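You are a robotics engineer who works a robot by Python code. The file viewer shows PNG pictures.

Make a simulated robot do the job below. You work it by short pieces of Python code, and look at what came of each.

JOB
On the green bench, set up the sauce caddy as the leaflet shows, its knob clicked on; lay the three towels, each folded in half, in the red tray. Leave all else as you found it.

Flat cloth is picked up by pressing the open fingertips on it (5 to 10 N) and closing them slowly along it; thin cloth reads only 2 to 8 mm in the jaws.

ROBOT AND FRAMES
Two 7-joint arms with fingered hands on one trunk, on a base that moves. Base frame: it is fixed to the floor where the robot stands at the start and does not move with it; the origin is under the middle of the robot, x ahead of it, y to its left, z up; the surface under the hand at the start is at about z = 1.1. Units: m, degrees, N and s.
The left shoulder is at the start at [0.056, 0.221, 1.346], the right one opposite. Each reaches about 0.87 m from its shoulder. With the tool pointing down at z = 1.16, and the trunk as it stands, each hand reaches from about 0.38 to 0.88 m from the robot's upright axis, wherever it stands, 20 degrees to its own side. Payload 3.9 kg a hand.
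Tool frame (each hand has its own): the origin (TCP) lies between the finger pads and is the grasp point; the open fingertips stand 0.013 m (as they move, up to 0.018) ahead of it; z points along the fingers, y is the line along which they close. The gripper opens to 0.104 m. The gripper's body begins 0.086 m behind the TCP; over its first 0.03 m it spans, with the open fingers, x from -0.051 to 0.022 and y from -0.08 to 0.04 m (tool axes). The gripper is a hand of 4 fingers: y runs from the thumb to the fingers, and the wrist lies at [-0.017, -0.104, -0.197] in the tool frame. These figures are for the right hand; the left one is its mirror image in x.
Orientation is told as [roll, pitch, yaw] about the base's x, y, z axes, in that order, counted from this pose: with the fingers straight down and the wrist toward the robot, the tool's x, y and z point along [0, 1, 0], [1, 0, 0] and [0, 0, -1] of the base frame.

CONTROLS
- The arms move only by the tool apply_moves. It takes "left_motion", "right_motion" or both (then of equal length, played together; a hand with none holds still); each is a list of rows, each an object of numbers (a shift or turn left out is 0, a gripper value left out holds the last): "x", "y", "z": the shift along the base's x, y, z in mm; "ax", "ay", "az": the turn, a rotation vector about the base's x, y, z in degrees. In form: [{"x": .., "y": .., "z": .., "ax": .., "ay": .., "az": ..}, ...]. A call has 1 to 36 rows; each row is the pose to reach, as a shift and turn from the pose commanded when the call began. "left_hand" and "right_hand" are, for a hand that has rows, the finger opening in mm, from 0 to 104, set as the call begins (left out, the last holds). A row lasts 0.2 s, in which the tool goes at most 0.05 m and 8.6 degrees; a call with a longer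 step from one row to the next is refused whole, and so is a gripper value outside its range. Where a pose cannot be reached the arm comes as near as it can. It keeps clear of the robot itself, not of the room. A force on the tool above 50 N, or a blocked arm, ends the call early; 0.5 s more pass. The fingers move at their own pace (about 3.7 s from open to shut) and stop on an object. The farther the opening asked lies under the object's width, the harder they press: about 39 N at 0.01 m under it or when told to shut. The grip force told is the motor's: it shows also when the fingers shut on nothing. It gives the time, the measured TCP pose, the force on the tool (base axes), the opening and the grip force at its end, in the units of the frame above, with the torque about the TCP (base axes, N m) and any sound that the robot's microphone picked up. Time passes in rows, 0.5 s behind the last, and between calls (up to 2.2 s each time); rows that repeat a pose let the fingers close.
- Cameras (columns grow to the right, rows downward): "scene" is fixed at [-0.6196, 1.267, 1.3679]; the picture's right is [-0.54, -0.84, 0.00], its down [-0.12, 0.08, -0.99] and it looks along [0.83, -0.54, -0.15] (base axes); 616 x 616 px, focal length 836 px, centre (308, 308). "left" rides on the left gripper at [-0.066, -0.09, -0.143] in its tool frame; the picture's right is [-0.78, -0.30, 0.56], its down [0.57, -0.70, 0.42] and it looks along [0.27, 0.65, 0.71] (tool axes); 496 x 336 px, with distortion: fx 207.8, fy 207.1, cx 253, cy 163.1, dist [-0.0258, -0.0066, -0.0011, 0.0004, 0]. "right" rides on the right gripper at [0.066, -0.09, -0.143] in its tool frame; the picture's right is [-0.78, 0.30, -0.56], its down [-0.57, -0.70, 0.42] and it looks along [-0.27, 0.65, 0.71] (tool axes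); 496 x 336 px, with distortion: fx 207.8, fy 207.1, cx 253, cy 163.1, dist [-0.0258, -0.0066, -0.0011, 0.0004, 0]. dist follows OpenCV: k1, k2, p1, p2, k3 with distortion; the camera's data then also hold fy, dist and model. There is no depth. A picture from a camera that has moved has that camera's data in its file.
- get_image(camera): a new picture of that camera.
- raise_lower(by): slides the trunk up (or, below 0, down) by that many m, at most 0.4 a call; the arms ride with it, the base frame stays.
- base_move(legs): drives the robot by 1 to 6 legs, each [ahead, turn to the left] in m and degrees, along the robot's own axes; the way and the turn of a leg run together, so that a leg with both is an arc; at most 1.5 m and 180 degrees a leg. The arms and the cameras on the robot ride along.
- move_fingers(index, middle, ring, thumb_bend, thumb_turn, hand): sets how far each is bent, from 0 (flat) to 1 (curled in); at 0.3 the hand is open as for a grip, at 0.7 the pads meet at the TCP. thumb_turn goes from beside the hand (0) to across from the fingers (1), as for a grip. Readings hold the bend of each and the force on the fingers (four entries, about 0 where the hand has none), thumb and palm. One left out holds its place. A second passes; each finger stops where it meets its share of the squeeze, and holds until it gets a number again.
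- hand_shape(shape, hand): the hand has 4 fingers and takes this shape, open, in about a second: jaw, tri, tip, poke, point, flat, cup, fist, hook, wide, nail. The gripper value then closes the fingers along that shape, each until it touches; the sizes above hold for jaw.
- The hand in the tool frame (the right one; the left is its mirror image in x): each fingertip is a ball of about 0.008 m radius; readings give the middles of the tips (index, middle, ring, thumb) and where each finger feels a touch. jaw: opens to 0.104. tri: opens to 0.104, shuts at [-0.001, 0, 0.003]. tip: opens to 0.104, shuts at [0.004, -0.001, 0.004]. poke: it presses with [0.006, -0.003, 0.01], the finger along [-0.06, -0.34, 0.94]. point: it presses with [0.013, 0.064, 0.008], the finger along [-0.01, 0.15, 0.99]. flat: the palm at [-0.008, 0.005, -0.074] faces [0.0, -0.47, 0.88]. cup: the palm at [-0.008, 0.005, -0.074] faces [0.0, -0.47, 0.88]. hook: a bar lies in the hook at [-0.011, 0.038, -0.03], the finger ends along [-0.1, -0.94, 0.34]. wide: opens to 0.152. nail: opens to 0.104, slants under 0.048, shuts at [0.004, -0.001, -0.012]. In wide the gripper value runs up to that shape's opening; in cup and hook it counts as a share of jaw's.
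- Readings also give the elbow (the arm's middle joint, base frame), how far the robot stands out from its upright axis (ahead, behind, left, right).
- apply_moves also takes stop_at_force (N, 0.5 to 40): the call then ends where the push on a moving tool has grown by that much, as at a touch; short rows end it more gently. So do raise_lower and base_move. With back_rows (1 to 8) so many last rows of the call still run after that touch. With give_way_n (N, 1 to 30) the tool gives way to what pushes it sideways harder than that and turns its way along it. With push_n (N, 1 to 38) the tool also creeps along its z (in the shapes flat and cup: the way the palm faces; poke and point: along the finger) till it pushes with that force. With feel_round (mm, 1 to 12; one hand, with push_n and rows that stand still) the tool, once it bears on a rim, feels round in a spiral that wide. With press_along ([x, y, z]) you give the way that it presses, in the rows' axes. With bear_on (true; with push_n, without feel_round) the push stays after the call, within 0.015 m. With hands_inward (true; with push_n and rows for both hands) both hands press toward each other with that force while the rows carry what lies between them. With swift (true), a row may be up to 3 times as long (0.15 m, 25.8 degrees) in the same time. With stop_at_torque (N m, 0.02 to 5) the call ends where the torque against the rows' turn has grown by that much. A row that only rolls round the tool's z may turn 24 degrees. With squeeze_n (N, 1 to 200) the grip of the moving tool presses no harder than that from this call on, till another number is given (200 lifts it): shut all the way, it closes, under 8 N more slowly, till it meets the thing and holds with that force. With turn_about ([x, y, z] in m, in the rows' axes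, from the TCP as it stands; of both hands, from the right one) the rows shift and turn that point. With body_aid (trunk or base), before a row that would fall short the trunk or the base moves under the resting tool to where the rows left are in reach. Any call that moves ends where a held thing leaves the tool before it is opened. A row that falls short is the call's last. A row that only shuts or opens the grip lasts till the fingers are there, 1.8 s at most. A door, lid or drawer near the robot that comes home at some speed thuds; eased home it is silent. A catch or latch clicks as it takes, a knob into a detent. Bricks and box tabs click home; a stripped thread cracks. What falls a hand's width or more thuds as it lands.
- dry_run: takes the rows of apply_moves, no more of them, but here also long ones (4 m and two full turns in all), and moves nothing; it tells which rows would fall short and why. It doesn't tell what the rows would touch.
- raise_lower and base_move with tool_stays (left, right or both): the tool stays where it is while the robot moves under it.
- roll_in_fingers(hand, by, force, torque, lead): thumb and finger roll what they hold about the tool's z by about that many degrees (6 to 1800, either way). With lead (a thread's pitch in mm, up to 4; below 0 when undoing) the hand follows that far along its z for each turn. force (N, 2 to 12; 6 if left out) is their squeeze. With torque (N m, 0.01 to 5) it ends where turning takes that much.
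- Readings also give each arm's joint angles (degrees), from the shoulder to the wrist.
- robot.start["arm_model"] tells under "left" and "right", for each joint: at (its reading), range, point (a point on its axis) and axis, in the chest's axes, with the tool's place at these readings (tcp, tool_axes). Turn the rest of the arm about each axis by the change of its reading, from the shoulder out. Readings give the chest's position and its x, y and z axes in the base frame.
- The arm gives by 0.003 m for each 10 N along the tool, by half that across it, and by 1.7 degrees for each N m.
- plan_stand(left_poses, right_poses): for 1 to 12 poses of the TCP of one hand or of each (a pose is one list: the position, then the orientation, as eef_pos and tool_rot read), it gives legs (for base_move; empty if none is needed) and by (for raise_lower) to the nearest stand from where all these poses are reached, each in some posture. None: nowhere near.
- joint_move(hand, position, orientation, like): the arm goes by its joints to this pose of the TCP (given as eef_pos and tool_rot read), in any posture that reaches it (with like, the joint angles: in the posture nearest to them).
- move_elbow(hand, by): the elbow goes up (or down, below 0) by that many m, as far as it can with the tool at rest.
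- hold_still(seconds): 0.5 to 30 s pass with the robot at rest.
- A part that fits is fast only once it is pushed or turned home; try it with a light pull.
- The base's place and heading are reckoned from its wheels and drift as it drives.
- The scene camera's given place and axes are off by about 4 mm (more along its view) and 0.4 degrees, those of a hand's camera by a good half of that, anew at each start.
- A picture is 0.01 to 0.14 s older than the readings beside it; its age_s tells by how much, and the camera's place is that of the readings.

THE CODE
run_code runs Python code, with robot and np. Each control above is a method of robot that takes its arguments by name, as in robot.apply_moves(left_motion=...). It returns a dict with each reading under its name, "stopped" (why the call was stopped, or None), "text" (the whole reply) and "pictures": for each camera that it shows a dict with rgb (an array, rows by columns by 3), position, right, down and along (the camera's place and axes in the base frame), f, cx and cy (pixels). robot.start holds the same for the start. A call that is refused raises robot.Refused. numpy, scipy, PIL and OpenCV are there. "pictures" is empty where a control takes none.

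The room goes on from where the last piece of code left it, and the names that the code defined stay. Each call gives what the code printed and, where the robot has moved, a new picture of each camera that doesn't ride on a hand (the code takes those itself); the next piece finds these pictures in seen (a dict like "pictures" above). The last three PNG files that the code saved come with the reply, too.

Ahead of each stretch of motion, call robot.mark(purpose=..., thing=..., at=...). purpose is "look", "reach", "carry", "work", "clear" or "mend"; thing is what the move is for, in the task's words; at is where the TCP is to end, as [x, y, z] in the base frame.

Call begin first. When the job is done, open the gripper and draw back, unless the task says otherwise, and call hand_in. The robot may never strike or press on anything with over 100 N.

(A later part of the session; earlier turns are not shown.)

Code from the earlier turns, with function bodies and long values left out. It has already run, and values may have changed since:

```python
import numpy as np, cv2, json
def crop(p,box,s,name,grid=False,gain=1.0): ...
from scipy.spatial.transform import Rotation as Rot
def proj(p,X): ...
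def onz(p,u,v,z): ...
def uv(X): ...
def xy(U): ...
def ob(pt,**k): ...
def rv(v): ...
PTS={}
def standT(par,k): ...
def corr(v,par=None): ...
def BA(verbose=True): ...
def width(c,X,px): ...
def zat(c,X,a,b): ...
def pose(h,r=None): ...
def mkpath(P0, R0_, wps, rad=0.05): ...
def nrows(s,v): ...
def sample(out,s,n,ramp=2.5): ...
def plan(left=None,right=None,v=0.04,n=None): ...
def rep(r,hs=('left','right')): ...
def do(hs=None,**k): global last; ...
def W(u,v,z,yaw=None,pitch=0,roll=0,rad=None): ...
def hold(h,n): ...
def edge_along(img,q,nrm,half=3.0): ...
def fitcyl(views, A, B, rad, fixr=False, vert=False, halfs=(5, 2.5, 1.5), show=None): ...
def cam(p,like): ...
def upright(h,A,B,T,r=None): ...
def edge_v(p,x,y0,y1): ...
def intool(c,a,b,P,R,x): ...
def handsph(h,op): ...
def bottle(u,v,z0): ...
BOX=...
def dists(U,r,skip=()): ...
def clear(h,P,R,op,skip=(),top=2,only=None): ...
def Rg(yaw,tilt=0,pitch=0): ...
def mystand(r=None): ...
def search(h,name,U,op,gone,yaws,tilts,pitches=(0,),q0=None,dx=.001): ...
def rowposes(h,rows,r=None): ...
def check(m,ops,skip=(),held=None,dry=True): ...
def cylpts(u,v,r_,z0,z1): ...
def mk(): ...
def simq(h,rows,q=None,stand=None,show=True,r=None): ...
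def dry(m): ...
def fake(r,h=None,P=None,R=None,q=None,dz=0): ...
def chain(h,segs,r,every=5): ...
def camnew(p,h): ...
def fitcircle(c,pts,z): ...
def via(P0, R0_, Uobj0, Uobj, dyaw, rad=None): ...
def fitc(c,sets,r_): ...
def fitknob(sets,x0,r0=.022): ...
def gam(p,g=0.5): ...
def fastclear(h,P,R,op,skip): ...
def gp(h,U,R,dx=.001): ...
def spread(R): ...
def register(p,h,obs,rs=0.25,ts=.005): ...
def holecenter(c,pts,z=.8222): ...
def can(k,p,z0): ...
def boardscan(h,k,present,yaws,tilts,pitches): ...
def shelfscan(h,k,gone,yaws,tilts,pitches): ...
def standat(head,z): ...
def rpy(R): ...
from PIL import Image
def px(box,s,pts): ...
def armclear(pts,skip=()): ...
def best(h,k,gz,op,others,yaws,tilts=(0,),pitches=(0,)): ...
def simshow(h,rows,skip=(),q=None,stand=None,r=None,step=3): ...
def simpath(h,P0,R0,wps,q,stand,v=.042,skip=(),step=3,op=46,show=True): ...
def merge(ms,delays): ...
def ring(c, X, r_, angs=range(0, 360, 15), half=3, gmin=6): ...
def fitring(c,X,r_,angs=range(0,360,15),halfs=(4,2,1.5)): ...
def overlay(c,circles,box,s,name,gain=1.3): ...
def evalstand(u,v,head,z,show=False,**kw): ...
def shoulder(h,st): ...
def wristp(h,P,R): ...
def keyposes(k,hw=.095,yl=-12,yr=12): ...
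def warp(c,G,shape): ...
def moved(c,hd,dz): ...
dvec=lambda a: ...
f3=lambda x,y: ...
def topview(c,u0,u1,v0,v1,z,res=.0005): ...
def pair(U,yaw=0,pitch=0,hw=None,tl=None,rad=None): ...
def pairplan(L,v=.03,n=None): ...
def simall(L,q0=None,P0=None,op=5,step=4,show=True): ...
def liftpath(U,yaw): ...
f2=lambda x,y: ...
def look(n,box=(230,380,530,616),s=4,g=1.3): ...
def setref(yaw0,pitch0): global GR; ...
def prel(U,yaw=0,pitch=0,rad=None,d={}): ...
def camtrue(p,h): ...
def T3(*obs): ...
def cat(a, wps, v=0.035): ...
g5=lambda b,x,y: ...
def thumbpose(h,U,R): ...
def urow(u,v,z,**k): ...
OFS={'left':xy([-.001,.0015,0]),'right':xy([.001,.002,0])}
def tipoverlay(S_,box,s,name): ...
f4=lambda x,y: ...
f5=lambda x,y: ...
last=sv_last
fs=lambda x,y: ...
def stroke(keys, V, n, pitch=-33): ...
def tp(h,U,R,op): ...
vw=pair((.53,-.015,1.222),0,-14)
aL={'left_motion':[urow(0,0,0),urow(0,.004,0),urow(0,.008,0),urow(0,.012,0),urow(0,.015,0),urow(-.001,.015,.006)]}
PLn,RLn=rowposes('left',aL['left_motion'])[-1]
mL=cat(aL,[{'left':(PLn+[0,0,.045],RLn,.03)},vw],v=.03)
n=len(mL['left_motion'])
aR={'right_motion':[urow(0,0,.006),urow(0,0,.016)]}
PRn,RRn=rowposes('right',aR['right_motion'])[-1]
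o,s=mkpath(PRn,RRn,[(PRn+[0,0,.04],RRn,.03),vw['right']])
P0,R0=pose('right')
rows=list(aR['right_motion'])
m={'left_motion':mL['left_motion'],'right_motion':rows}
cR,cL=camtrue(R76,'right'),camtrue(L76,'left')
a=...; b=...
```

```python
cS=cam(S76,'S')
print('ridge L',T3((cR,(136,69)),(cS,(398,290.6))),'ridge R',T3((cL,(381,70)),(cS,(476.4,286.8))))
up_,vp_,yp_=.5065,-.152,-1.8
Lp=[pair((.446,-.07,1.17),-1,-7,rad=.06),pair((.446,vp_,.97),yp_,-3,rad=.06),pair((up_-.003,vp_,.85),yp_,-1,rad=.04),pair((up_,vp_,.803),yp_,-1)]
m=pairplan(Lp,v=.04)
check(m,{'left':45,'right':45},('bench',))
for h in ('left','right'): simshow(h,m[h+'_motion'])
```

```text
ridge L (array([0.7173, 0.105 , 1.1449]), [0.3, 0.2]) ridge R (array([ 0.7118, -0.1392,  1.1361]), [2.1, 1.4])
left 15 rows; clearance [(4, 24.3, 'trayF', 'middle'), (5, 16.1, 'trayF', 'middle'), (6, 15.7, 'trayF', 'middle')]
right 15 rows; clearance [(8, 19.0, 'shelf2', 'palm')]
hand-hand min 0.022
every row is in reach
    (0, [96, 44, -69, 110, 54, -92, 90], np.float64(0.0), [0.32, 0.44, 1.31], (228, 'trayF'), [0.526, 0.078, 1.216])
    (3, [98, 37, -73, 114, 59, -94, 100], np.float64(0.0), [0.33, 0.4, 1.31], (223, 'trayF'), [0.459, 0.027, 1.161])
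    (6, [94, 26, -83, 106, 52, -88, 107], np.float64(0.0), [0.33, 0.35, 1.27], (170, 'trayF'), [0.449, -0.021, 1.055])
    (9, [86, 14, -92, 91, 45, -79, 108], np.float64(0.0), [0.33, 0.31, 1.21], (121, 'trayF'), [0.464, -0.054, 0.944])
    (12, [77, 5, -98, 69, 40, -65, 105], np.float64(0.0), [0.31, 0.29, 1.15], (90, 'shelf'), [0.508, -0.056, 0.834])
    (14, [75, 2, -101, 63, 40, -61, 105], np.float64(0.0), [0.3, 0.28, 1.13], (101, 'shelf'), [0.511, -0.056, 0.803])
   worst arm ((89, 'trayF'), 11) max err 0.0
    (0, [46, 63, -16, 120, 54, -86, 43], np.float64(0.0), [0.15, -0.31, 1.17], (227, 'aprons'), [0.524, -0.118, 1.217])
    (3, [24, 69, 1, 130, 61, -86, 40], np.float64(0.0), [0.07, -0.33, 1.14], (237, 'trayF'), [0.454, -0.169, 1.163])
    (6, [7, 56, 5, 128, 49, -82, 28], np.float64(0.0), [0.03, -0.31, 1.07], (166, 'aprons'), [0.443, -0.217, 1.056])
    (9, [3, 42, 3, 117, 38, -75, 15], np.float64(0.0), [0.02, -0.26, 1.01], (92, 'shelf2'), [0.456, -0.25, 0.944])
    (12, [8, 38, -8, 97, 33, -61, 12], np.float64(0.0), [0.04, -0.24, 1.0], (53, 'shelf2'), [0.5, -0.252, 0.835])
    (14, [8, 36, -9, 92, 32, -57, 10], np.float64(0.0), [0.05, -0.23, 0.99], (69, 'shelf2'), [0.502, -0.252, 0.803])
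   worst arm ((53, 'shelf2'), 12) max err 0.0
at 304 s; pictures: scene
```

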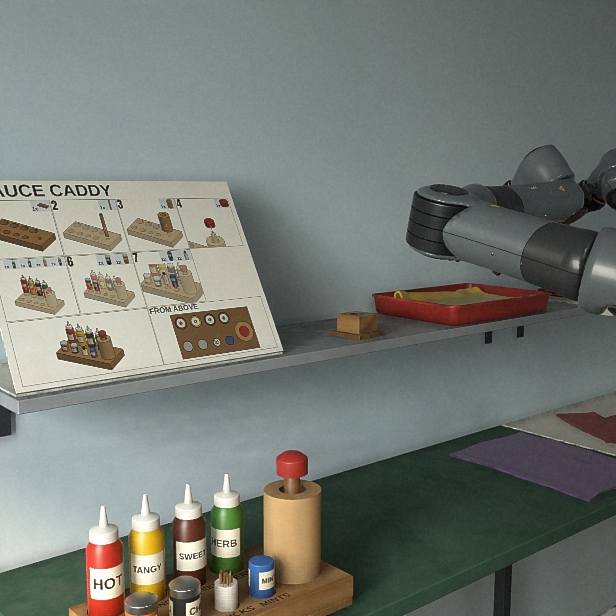

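```python
print(BOX['shelf2'],BOX['aprons'],BOX['shelf'],BOX['bench'])
Lp=[pair((.442,-.06,1.17),-1,-7,rad=.06),pair((.442,-.125,.97),yp_,-3,rad=.06),pair((up_-.005,vp_,.845),yp_,-1,rad=.04),pair((up_,vp_,.803),yp_,-1)]
m=pairplan(Lp,v=.04)
check(m,{'left':45,'right':45},('bench',),dry=False)
for h in ('left','right'): simshow(h,m[h+'_motion'])
# overlay the box on the last pictures
im=R76['rgb'].copy(); im=cv2.resize(im,None,fx=2,fy=2,interpolation=cv2.INTER_CUBIC)
for k,col in (('shelf2',(0,255,255)),('aprons',(255,255,0))):
    lo,hi=BOX[k]
    for z in (lo[2],hi[2]):
        for t in np.linspace(0,1,30):
            for U in ([lo[0],hi[1]-t*.15,z],[lo[0]+t*(hi[0]-lo[0]),hi[1],z]):
                p=proj(cR,xy(U)); cv2.circle(im,(int(p[0]*2+1),int(p[1]*2+1)),1,col,-1)
Image.fromarray(im).save('a.png')
```

```text
([0.475, -1.2, 1.075], [0.8, -0.31, 1.105]) ([0.48, -0.6, 1.1], [0.75, -0.35, 1.15]) ([0.533, -0.306, 1.075], [0.8, 0.96, 1.1]) ([0.312, -0.31, 0.74], [0.8, 0.97, 0.776])
left 15 rows; clearance [(5, 20.1, 'trayF', 'middle'), (6, 20.4, 'trayF', 'middle')]
right 15 rows; clearance []
hand-hand min 0.022
    (0, [96, 44, -69, 110, 54, -92, 89], np.float64(0.0), [0.32, 0.44, 1.31], (228, 'trayF'), [0.526, 0.079, 1.216])
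    (3, [96, 38, -72, 116, 58, -95, 100], np.float64(0.0), [0.33, 0.41, 1.3], (224, 'trayF'), [0.455, 0.037, 1.16])
    (6, [90, 29, -82, 110, 50, -90, 107], np.float64(0.0), [0.34, 0.37, 1.25], (168, 'trayF'), [0.446, -0.002, 1.051])
    (9, [83, 18, -90, 95, 41, -81, 108], np.float64(0.0), [0.33, 0.34, 1.2], (124, 'trayF'), [0.462, -0.035, 0.94])
    (12, [76, 5, -97, 69, 39, -66, 104], np.float64(0.0), [0.31, 0.29, 1.14], (92, 'shelf'), [0.506, -0.055, 0.834])
    (14, [74, 2, -100, 62, 38, -62, 104], np.float64(0.0), [0.3, 0.28, 1.13], (101, 'shelf'), [0.511, -0.056, 0.803])
   worst arm ((92, 'shelf'), 12) max err 0.0
    (0, [46, 63, -16, 120, 54, -86, 43], np.float64(0.0), [0.15, -0.31, 1.17], (227, 'aprons'), [0.524, -0.118, 1.217])
    (3, [24, 70, 0, 131, 61, -86, 43], np.float64(0.0), [0.07, -0.34, 1.15], (238, 'trayF'), [0.45, -0.159, 1.162])
    (6, [6, 58, 3, 131, 48, -81, 32], np.float64(0.0), [0.02, -0.31, 1.07], (177, 'shelf2'), [0.438, -0.198, 1.052])
    (9, [2, 43, 0, 119, 37, -74, 19], np.float64(0.0), [0.01, -0.26, 1.01], (101, 'shelf2'), [0.453, -0.231, 0.941])
    (12, [8, 38, -8, 97, 33, -61, 12], np.float64(0.0), [0.04, -0.24, 1.0], (55, 'shelf2'), [0.498, -0.252, 0.834])
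    (14, [8, 36, -9, 92, 32, -57, 10], np.float64(0.0), [0.05, -0.23, 0.99], (69, 'shelf2'), [0.502, -0.252, 0.803])
   worst arm ((55, 'shelf2'), 12) max err 0.0
at 304 s; pictures: a.png
```

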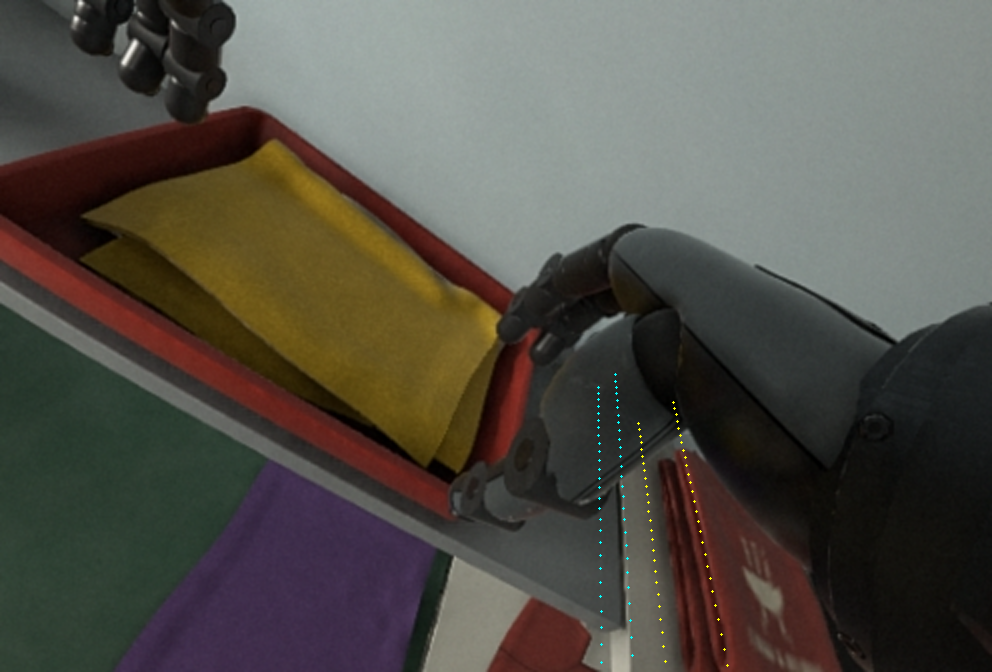

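```python
robot.mark(purpose='reach',thing='purple towel',at=[float(x) for x in Lp[-1]['right'][0]])
do(**m,left_hand=40,right_hand=40,squeeze_n=15)
look(77,box=(430,380,616,540),s=5)
for h in ('left','right'):
    P,R=pose(h); print(h,[uv(P+OFS[h]+R@np.array(t)).round(4).tolist() for t in last[h+'_fingertips']])
```

```text
t 307.3 stopped: None
left joints allow a turn about the tool's z of: [60.0, -20.0]
right joints allow a turn about the tool's z of: [30.0, -90.0]
left uv [ 0.5109 -0.0564  0.8035] rot [-1.5, -1.2, 5.7] F [0.0, -0.3, 0.2] T [0.04, 0.01, 0.03] gap 0.0397 grip 0.1 ff [0.1, 0.0, 0.1, 0.0, 0.0, 0.1]
   q [73.7, 1.6, -99.7, 62.1, 38.0, -62.0, 104.2] elbow [0.3  0.28 1.13] tips [[-0.0087, 0.0273, 0.0042], [0.0114, 0.0268, 0.0044], [0.0319, 0.0279, -0.0004], [-0.0003, -0.0285, 0.0031]]
right uv [ 0.5022 -0.2519  0.8032] rot [1.5, -1.3, 5.5] F [0.2, 0.3, -0.2] T [-0.03, 0.01, -0.01] gap 0.0407 grip 0.0 ff [0.0, 0.1, 0.1, 0.0, 0.0, 0.1]
   q [9.5, 48.2, -20.7, 93.5, 36.7, -49.0, 21.6] elbow [ 0.04 -0.27  1.03] tips [[0.0087, 0.0282, 0.0044], [-0.0105, 0.0267, 0.0027], [-0.0315, 0.0281, 0.0], [0.0004, -0.0288, 0.0019]]
chest [-0.0839, 0.1553, 1.2216]
left [[0.537, -0.0645, 0.8001], [0.5371, -0.0444, 0.7994], [0.5387, -0.0238, 0.8036], [0.4815, -0.0544, 0.7998]]
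right [[0.5318, -0.242, 0.7997], [0.5296, -0.2612, 0.8008], [0.5303, -0.2823, 0.803], [0.4745, -0.2485, 0.8007]]
at 307 s; pictures: scene, a.png, b.png, c.png
```

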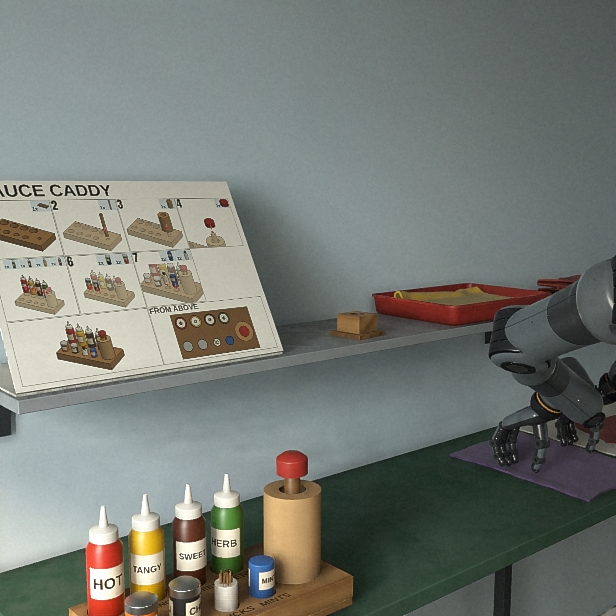

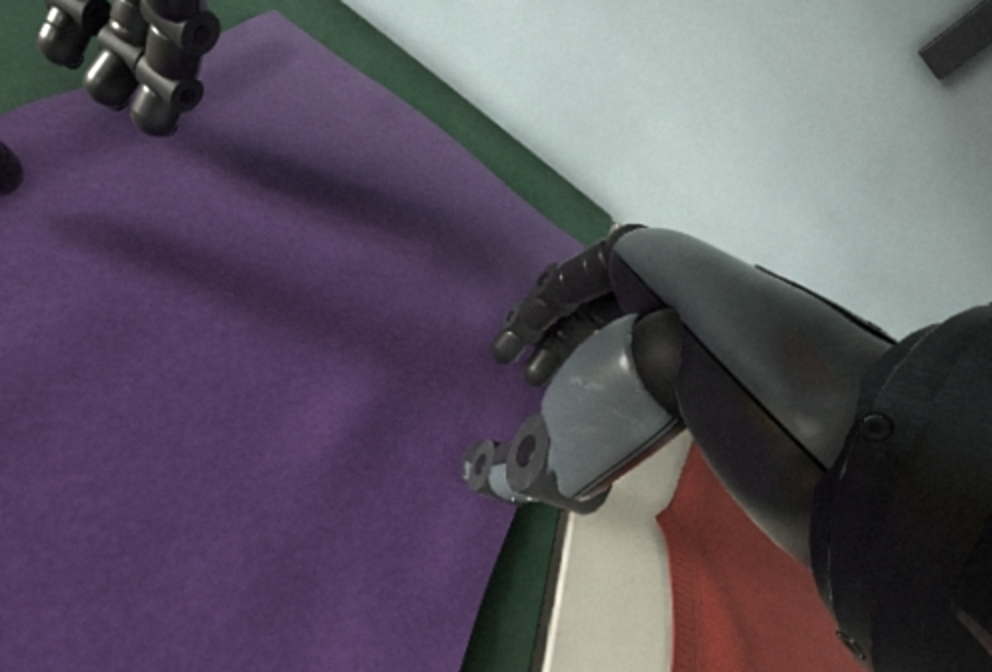

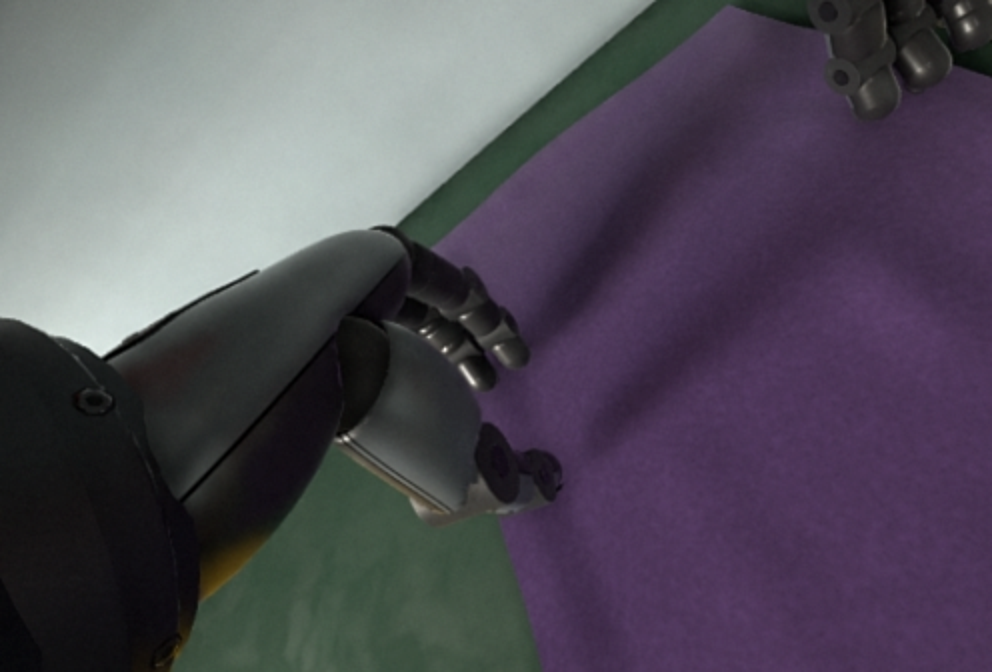

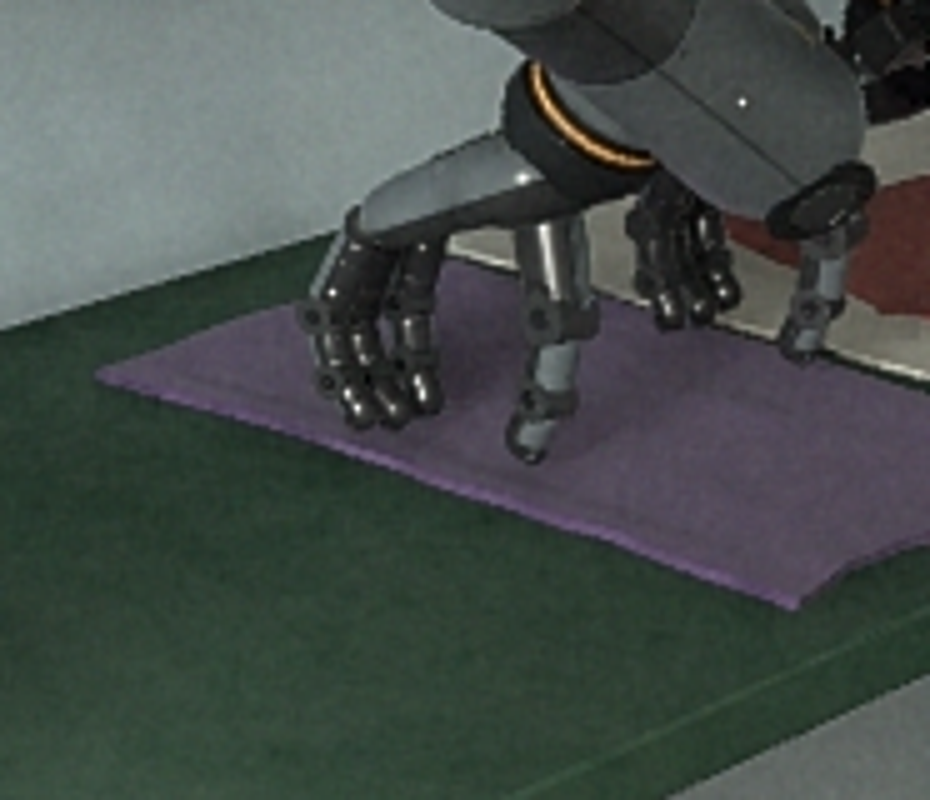

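```python
cR,cL,cS=camtrue(R77,'right'),camtrue(L77,'left'),cam(S77,'S')
for z in (.780,.783):
    print(z,'FL by R',uv(onz(cR,*f2(275,10),z)).round(4),'FR by L',uv(onz(cL,*f2(728,4),z)).round(4))
    print('  scene FL',uv(onz(cS,430+97/5-.5,380+372/5-.5,z)).round(4),'NL',uv(onz(cS,430+797/5-.5,380+600/5-.5,z)).round(4))
    print('  right edge',[uv(onz(cR,*f2(*p),z)).round(3).tolist() for p in ((517,508),(462,668))],'left edge',[uv(onz(cL,*f2(*p),z)).round(3).tolist() for p in ((498,520),(540,668))])
print({k:uv(v).round(4).tolist() for k,v in PTS.items() if k[0]=='p' and k[1] in 'FN'})
tipoverlay(S77,(430,380,616,540),5,'c.png')
a=topview(cL,.30,.72,-.32,.02,.782,.0007); b=topview(cR,.30,.72,-.32,.02,.782,.0007)
Image.fromarray(np.clip(np.hstack([a,b])*1.6,0,255).astype(np.uint8)).save('a.png')
```

```text
0.78 FL by R [ 0.6788 -0.0226  0.78  ] FR by L [ 0.6867 -0.2883  0.78  ]
  scene FL [ 0.6821 -0.0279  0.78  ] NL [ 0.3418 -0.0208  0.78  ]
  right edge [[0.472, -0.28, 0.78], [0.41, -0.274, 0.78]] left edge [[0.483, -0.019, 0.78], [0.429, -0.018, 0.78]]
0.783 FL by R [ 0.674  -0.0254  0.783 ] FR by L [ 0.6818 -0.2851  0.783 ]
  scene FL [ 0.6763 -0.0208  0.783 ] NL [ 0.3378 -0.0137  0.783 ]
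  right edge [[0.471, -0.278, 0.783], [0.41, -0.272, 0.783]] left edge [[0.482, -0.021, 0.783], [0.428, -0.02, 0.783]]
{'pNL': [0.3393, -0.0135, 0.7816], 'pFL': [0.6808, -0.0253, 0.7805]}
at 307 s; pictures: c.png, a.png
```

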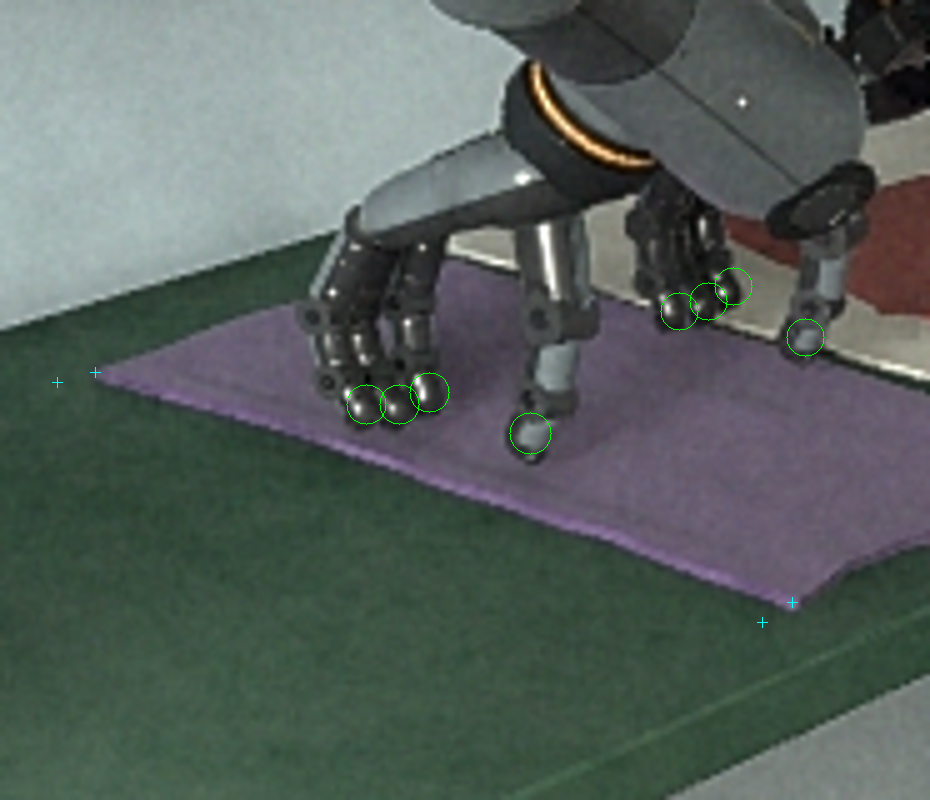

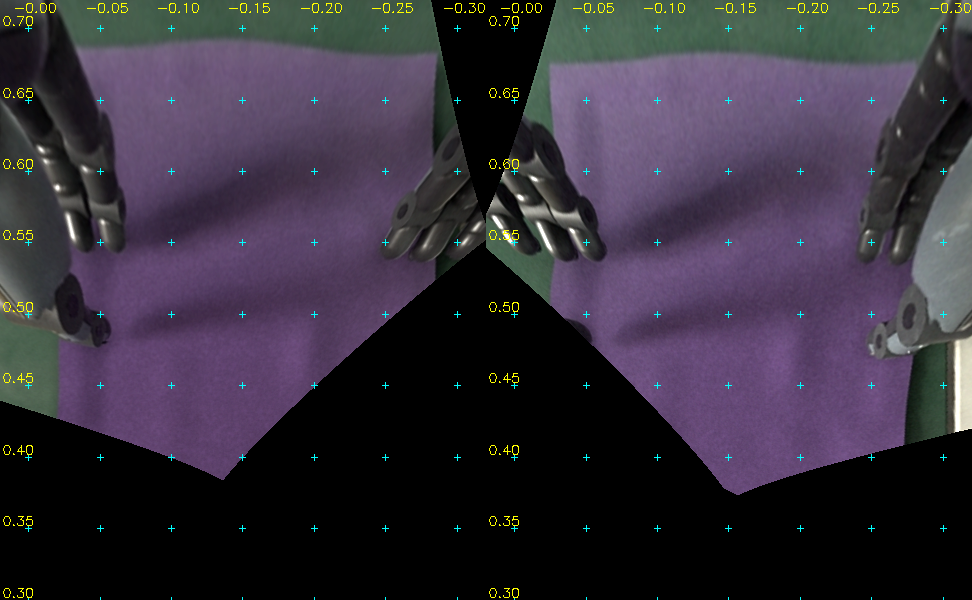

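```python
robot.mark(purpose='work',thing='purple towel',at=[float(x) for x in pose('right')[0]+[0,0,-.009]])
rows=[urow(0,0,-.006)]+[urow(0,0,-.0095)]*4
do(left_motion=rows,right_motion=rows,push_n=6,squeeze_n=15)
do(**hold('left',2),**hold('right',2),left_hand=0,right_hand=0,push_n=6,squeeze_n=15)
look(78,box=(430,380,616,540),s=5)
for h in ('left','right'):
    P,R=pose(h); print(h,[uv(P+OFS[h]+R@np.array(t)).round(4).tolist() for t in last[h+'_fingertips']])
```

```text
t 308.8 stopped: None
left joints allow a turn about the tool's z of: [60.0, -20.0]
right joints allow a turn about the tool's z of: [30.0, -90.0]
left uv [ 0.5106 -0.0564  0.7956] rot [-1.6, -1.3, 5.7] F [0.0, -0.3, 7.4] T [0.01, 0.09, -0.02] gap 0.0405 grip 0.1 ff [0.1, 0.0, 0.1, 0.1, 0.0, 0.0]
   q [72.7, 0.5, -100.1, 59.9, 37.4, -60.9, 104.0] elbow [0.29 0.27 1.12] tips [[-0.0089, 0.0281, 0.0041], [0.0112, 0.0283, 0.0042], [0.0319, 0.0279, -0.0004], [-0.0001, -0.0283, 0.0025]]
right uv [ 0.5022 -0.252   0.7948] rot [1.4, -1.4, 5.5] F [-0.4, -0.1, 7.6] T [-0.05, 0.2, -0.03] gap 0.0399 grip 0.0 ff [0.0, 0.0, 0.0, 0.0, 0.0, 0.1]
   q [9.9, 47.4, -21.3, 91.8, 36.2, -47.9, 21.2] elbow [ 0.05 -0.27  1.03] tips [[0.0087, 0.0282, 0.0044], [-0.0103, 0.0272, 0.0037], [-0.0315, 0.0281, 0.0], [0.0001, -0.0295, 0.0029]]
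chest [-0.086, 0.1559, 1.2216]
t 311.9 stopped: None
left joints allow a turn about the tool's z of: [60.0, -20.0]
right joints allow a turn about the tool's z of: [30.0, -90.0]
left uv [ 0.5113 -0.0565  0.7946] rot [-1.6, -1.5, 5.7] F [0.7, -1.2, 6.1] T [0.04, -0.07, 0.0] gap 0.0067 grip 14.5 ff [0.0, 0.0, 0.1, 0.0, 0.0, 0.1]
   q [72.5, 0.2, -100.1, 59.4, 37.1, -60.8, 104.0] elbow [0.29 0.27 1.12] tips [[-0.0061, -0.0032, 0.002], [0.0101, 0.0129, 0.0024], [0.0287, 0.0009, 0.0004], [0.0008, -0.0113, 0.001]]
right uv [ 0.5019 -0.2512  0.7961] rot [1.5, -1.4, 5.5] F [-3.3, 0.8, 7.2] T [-0.01, 0.11, -0.01] gap 0.0 grip 15.2 ff [0.0, 0.0, 0.0, 0.1, 0.1, 0.0]
   q [9.7, 47.4, -21.2, 92.2, 36.3, -48.0, 21.2] elbow [ 0.04 -0.27  1.03] tips [[0.0076, 0.0004, 0.0035], [-0.0116, 0.0005, 0.0036], [-0.0292, 0.0005, 0.0006], [0.0, -0.0159, 0.0025]]
chest [-0.0862, 0.1559, 1.2217]
left [[0.5069, -0.0611, 0.7927], [0.5235, -0.0454, 0.7923], [0.5121, -0.0264, 0.7934], [0.499, -0.0539, 0.7933]]
right [[0.5037, -0.2416, 0.7928], [0.5031, -0.2608, 0.7922], [0.5025, -0.2784, 0.7947], [0.4871, -0.2486, 0.7932]]
at 312 s; pictures: scene, a.png, b.png, c.png
```

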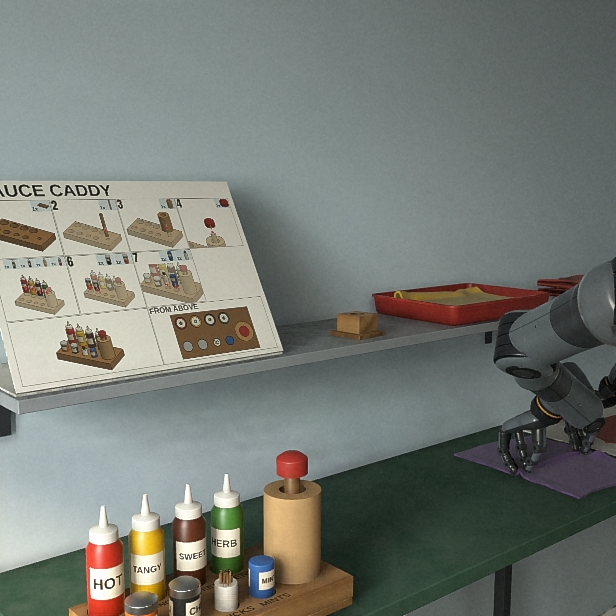

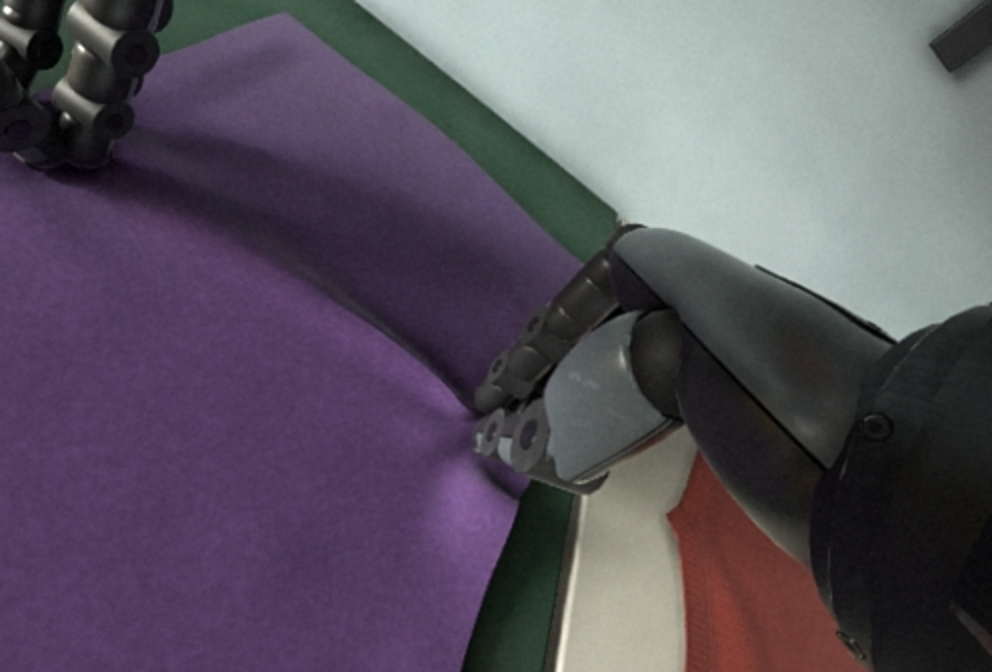

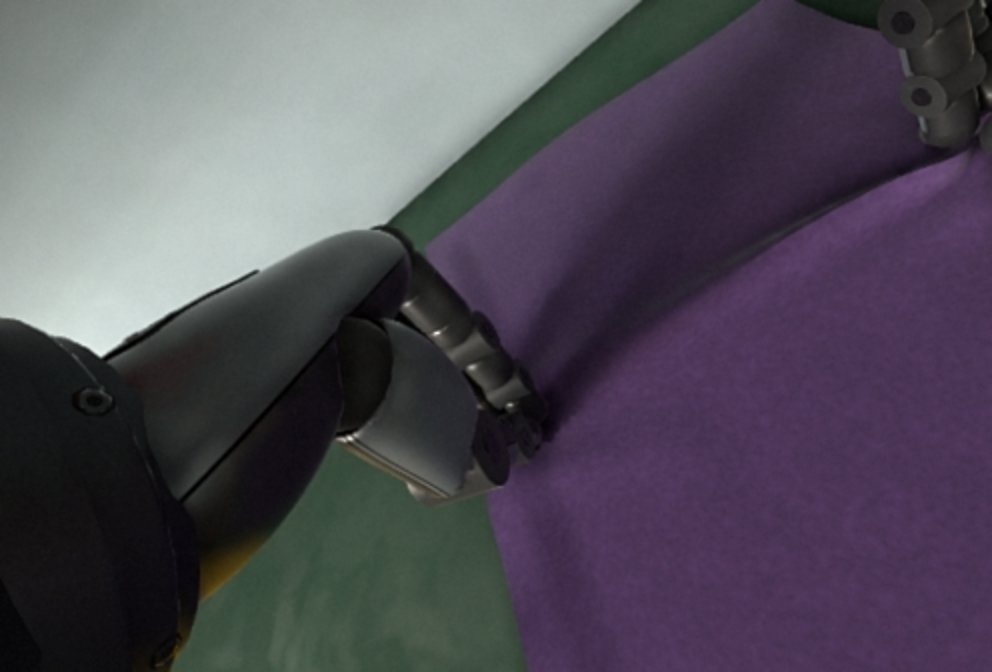

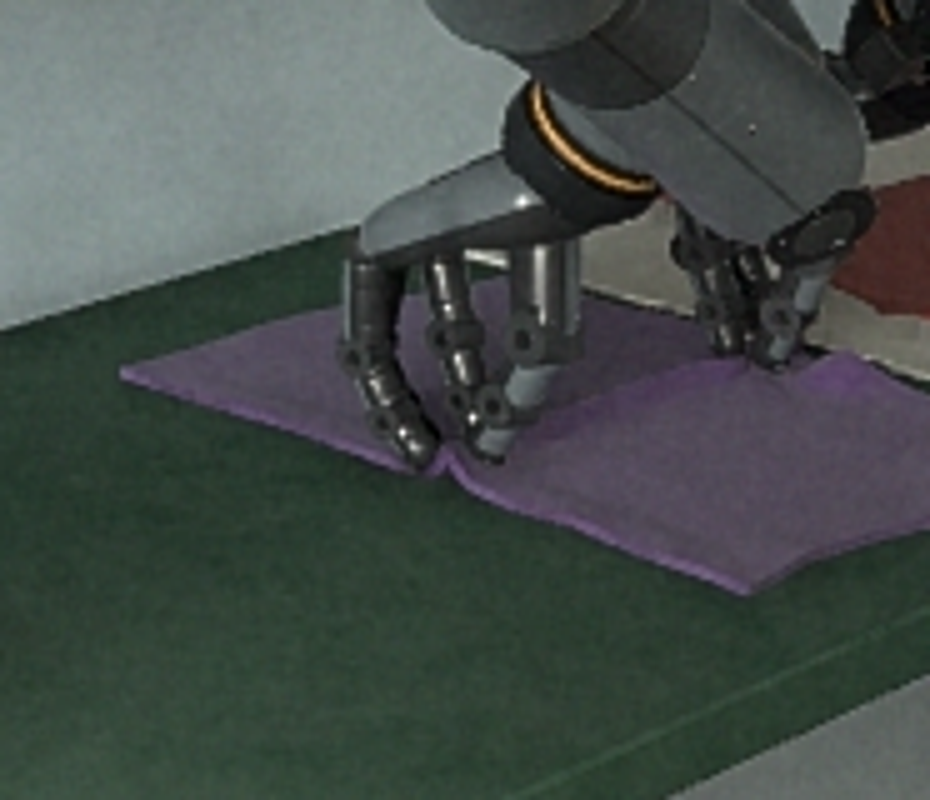

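```python
crop(R78,(205,165,305,265),9,'a.png',gain=2.4); crop(L78,(215,165,315,265),9,'b.png',gain=3); 
A=np.array(Image.fromarray(np.clip(R78['rgb']*2.4,0,255).astype(np.uint8)).crop((0,20,100,110)).resize((700,630),Image.BICUBIC))
B=np.array(Image.fromarray(np.clip(L78['rgb']*2.6,0,255).astype(np.uint8)).crop((416,20,496,110)).resize((560,630),Image.BICUBIC))
Image.fromarray(np.hstack([A,B])).save('c.png')
print(last['text'])
cR,cL,cS=camtrue(R78,'right'),camtrue(L78,'left'),cam(S78,'S')
print('FL by R',uv(onz(cR,*f2(287,13),.783)).round(4),'scene FL',uv(onz(cS,430+121/5-.5,380+370/5-.5,.783)).round(4),'NL',uv(onz(cS,430+748/5-.5,380+590/5-.5,.783)).round(4))
```

```text
t: 311.9
left_eef_pos: [0.5143, 0.0098, 0.7946]
left_tool_rot: [-1.6, -1.5, 5.7]
left_contact_force: [0.7, -1.2, 6.1]
left_mean force: [0.88, -0.82, 5.84]
left_ft_torque: [0.04, -0.07, 0.0]
left_finger_gap: 0.0067
left_gripper_force: 14.5
left_shape: jaw
left_bend: [0.72, 0.67, 0.72, 0.65, 1.0]
left_finger forces: [0.0, 0.0, 0.1, 0.0, 0.0, 0.1]
left_fingertips: [[-0.0061, -0.0032, 0.002], [0.0101, 0.0129, 0.0024], [0.0287, 0.0009, 0.0004], [0.0008, -0.0113, 0.001]]
left_joint angles: [72.5, 0.2, -100.1, 59.4, 37.1, -60.8, 104.0]
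left_elbow: [0.253, 0.3081, 1.12]
right_eef_pos: [0.5301, -0.1845, 0.7961]
right_tool_rot: [1.5, -1.4, 5.5]
right_contact_force: [-3.3, 0.8, 7.2]
right_mean force: [-2.61, 0.68, 7.23]
right_ft_torque: [-0.01, 0.11, -0.01]
right_finger_gap: 0.0
right_gripper_force: 15.2
right_shape: jaw
right_bend: [0.71, 0.72, 0.72, 0.64, 1.0]
right_finger forces: [0.0, 0.0, 0.0, 0.1, 0.1, 0.0]
right_fingertips: [[0.0076, 0.0004, 0.0035], [-0.0116, 0.0005, 0.0036], [-0.0292, 0.0005, 0.0006], [0.0, -0.0159, 0.0025]]
right_joint angles: [9.7, 47.4, -21.2, 92.2, 36.3, -48.0, 21.2]
right_elbow: [0.0791, -0.264, 1.026]
left joints allow a turn about the tool's z of: [60.0, -20.0]
right joints allow a turn about the tool's z of: [30.0, -90.0]
trunk travel left (down, up): [-0.674, 0.266]
robot x, y, heading: [-0.081, 0.154, 2.6]
stands out: [0.64, 0.24, 0.3, 0.5]
chest position: [-0.0862, 0.1559, 1.2217]
chest axes: [[0.9989, 0.0459, 0.0018], [-0.0459, 0.9989, -0.0006], [-0.0018, 0.0005, 1.0]]
FL by R [ 0.6684 -0.0352  0.783 ] scene FL [ 0.6713 -0.0308  0.783 ] NL [ 0.3551 -0.0088  0.783 ]
at 312 s; pictures: a.png, b.png, c.png
```

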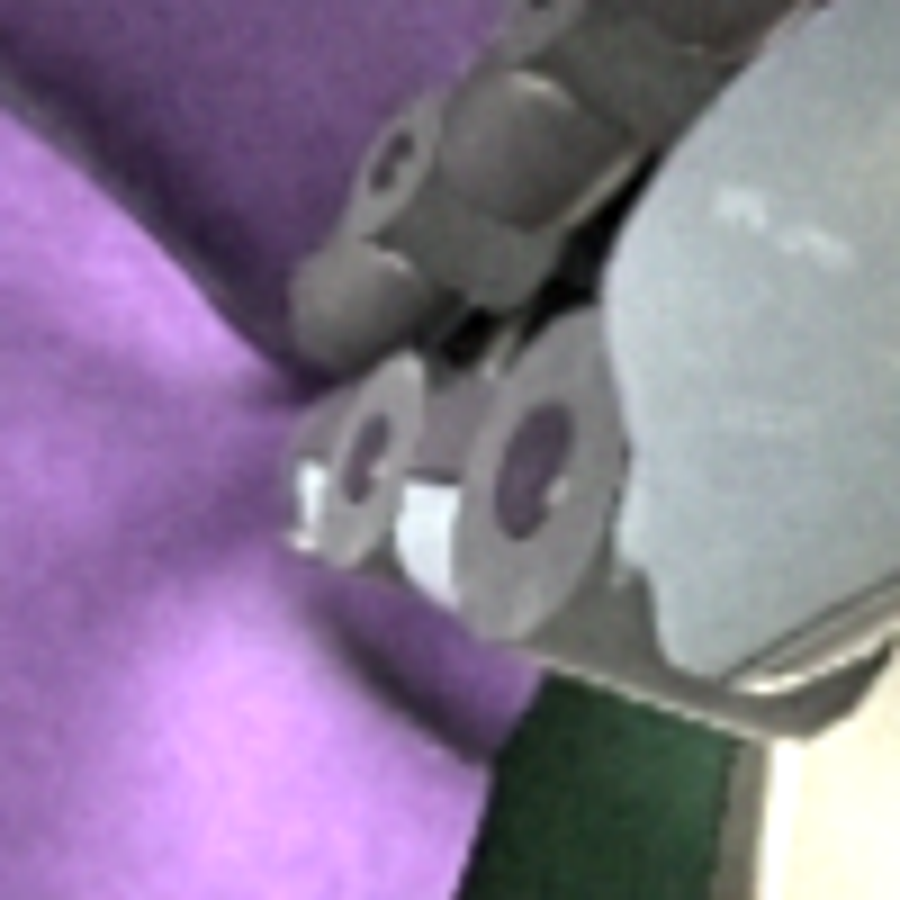

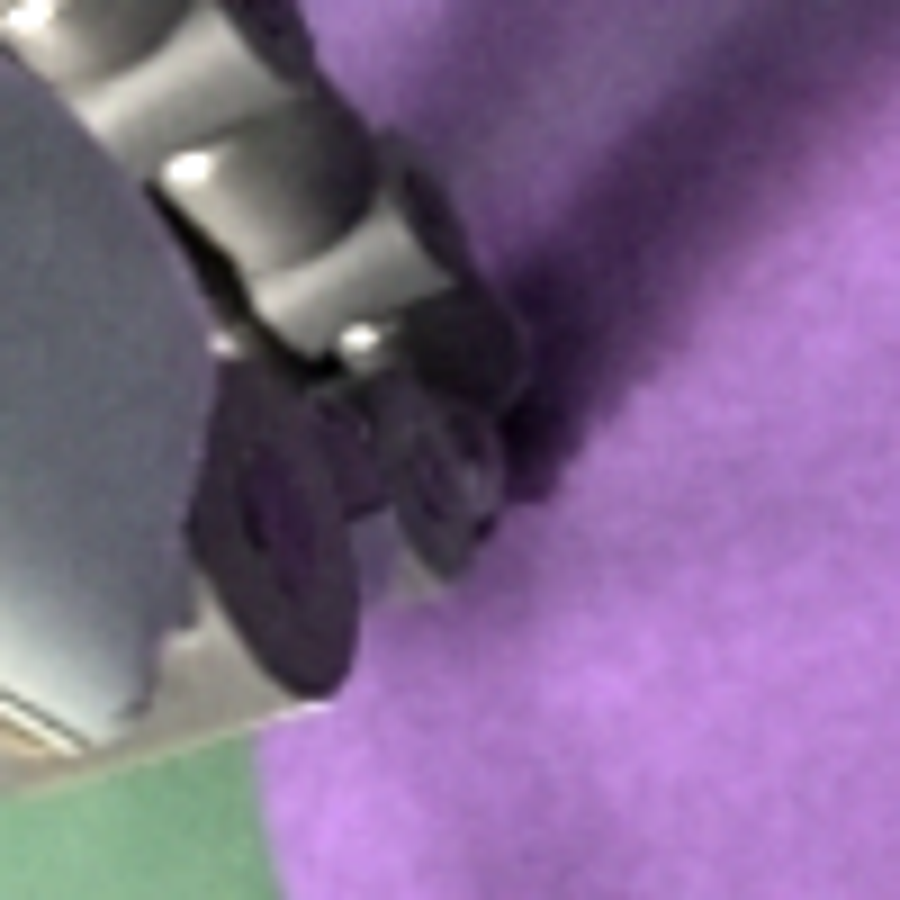

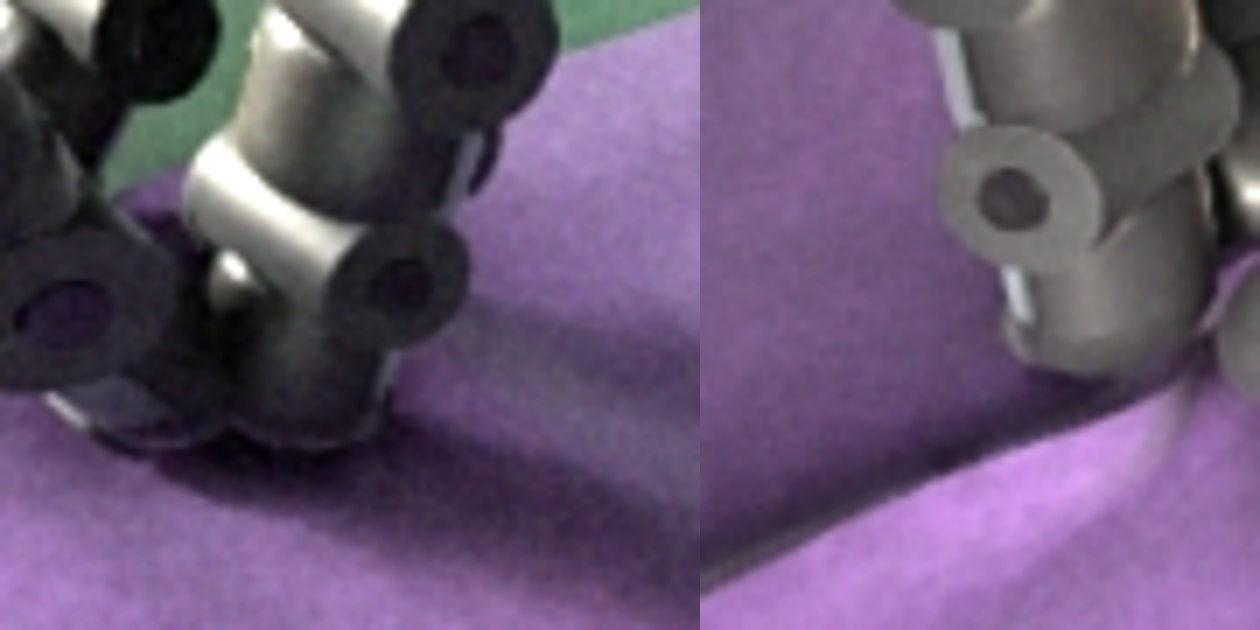

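```python
setref(-1.8,-1); c_=uv(GR['c'])
t1=prel((c_[0]-.004,c_[1],.835),-1.8,-1)
robot.mark(purpose='carry',thing='purple towel',at=[float(x) for x in t1['right'][0]])
m=pairplan([t1],v=.010)
print(len(m['left_motion']))
do(**m)
look(79,box=(430,380,616,540),s=5,g=1.8)
```

```text
ref [ 0.5066 -0.1521  0.7954] span [ 0.0074  0.1942 -0.0015]
6
t 313.2 stopped: stopped in row 5 (left hand): the held thing left the tool; the commanded pose is now the measured one
left joints allow a turn about the tool's z of: [60.0, -30.0]
right joints allow a turn about the tool's z of: [30.0, -110.0]
stopped in row 5 (left hand): the held thing left the tool; the commanded pose is now the measured one
left uv [ 0.5077 -0.0555  0.8261] rot [-1.6, -1.2, 5.8] F [0.0, -0.4, -0.3] T [0.04, -0.03, 0.04] gap 0.0 grip 0.1 ff [0.0, 0.0, 0.0, 0.0, 0.0, 0.0]
   q [74.6, 4.2, -96.8, 67.1, 37.5, -65.4, 103.6] elbow [0.3  0.29 1.14] tips [[-0.0077, 0.0008, 0.0027], [0.0111, 0.0075, 0.0032], [0.0287, 0.0009, 0.0004], [0.002, -0.0099, 0.0023]]
right uv [ 0.4982 -0.2521  0.8278] rot [1.5, -1.3, 5.4] F [0.1, 0.8, -0.5] T [-0.06, -0.02, -0.04] gap 0.0 grip 15.2 ff [0.1, 0.0, 0.1, 0.0, 0.1, 0.1]
   q [8.7, 50.2, -18.8, 97.6, 37.9, -52.0, 22.5] elbow [ 0.04 -0.28  1.04] tips [[0.0076, 0.0004, 0.0035], [-0.0116, 0.0005, 0.0036], [-0.0292, 0.0005, 0.0006], [-0.0012, -0.0135, 0.0029]]
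chest [-0.0838, 0.1552, 1.2216]
at 313 s; pictures: scene, a.png, b.png, c.png
```

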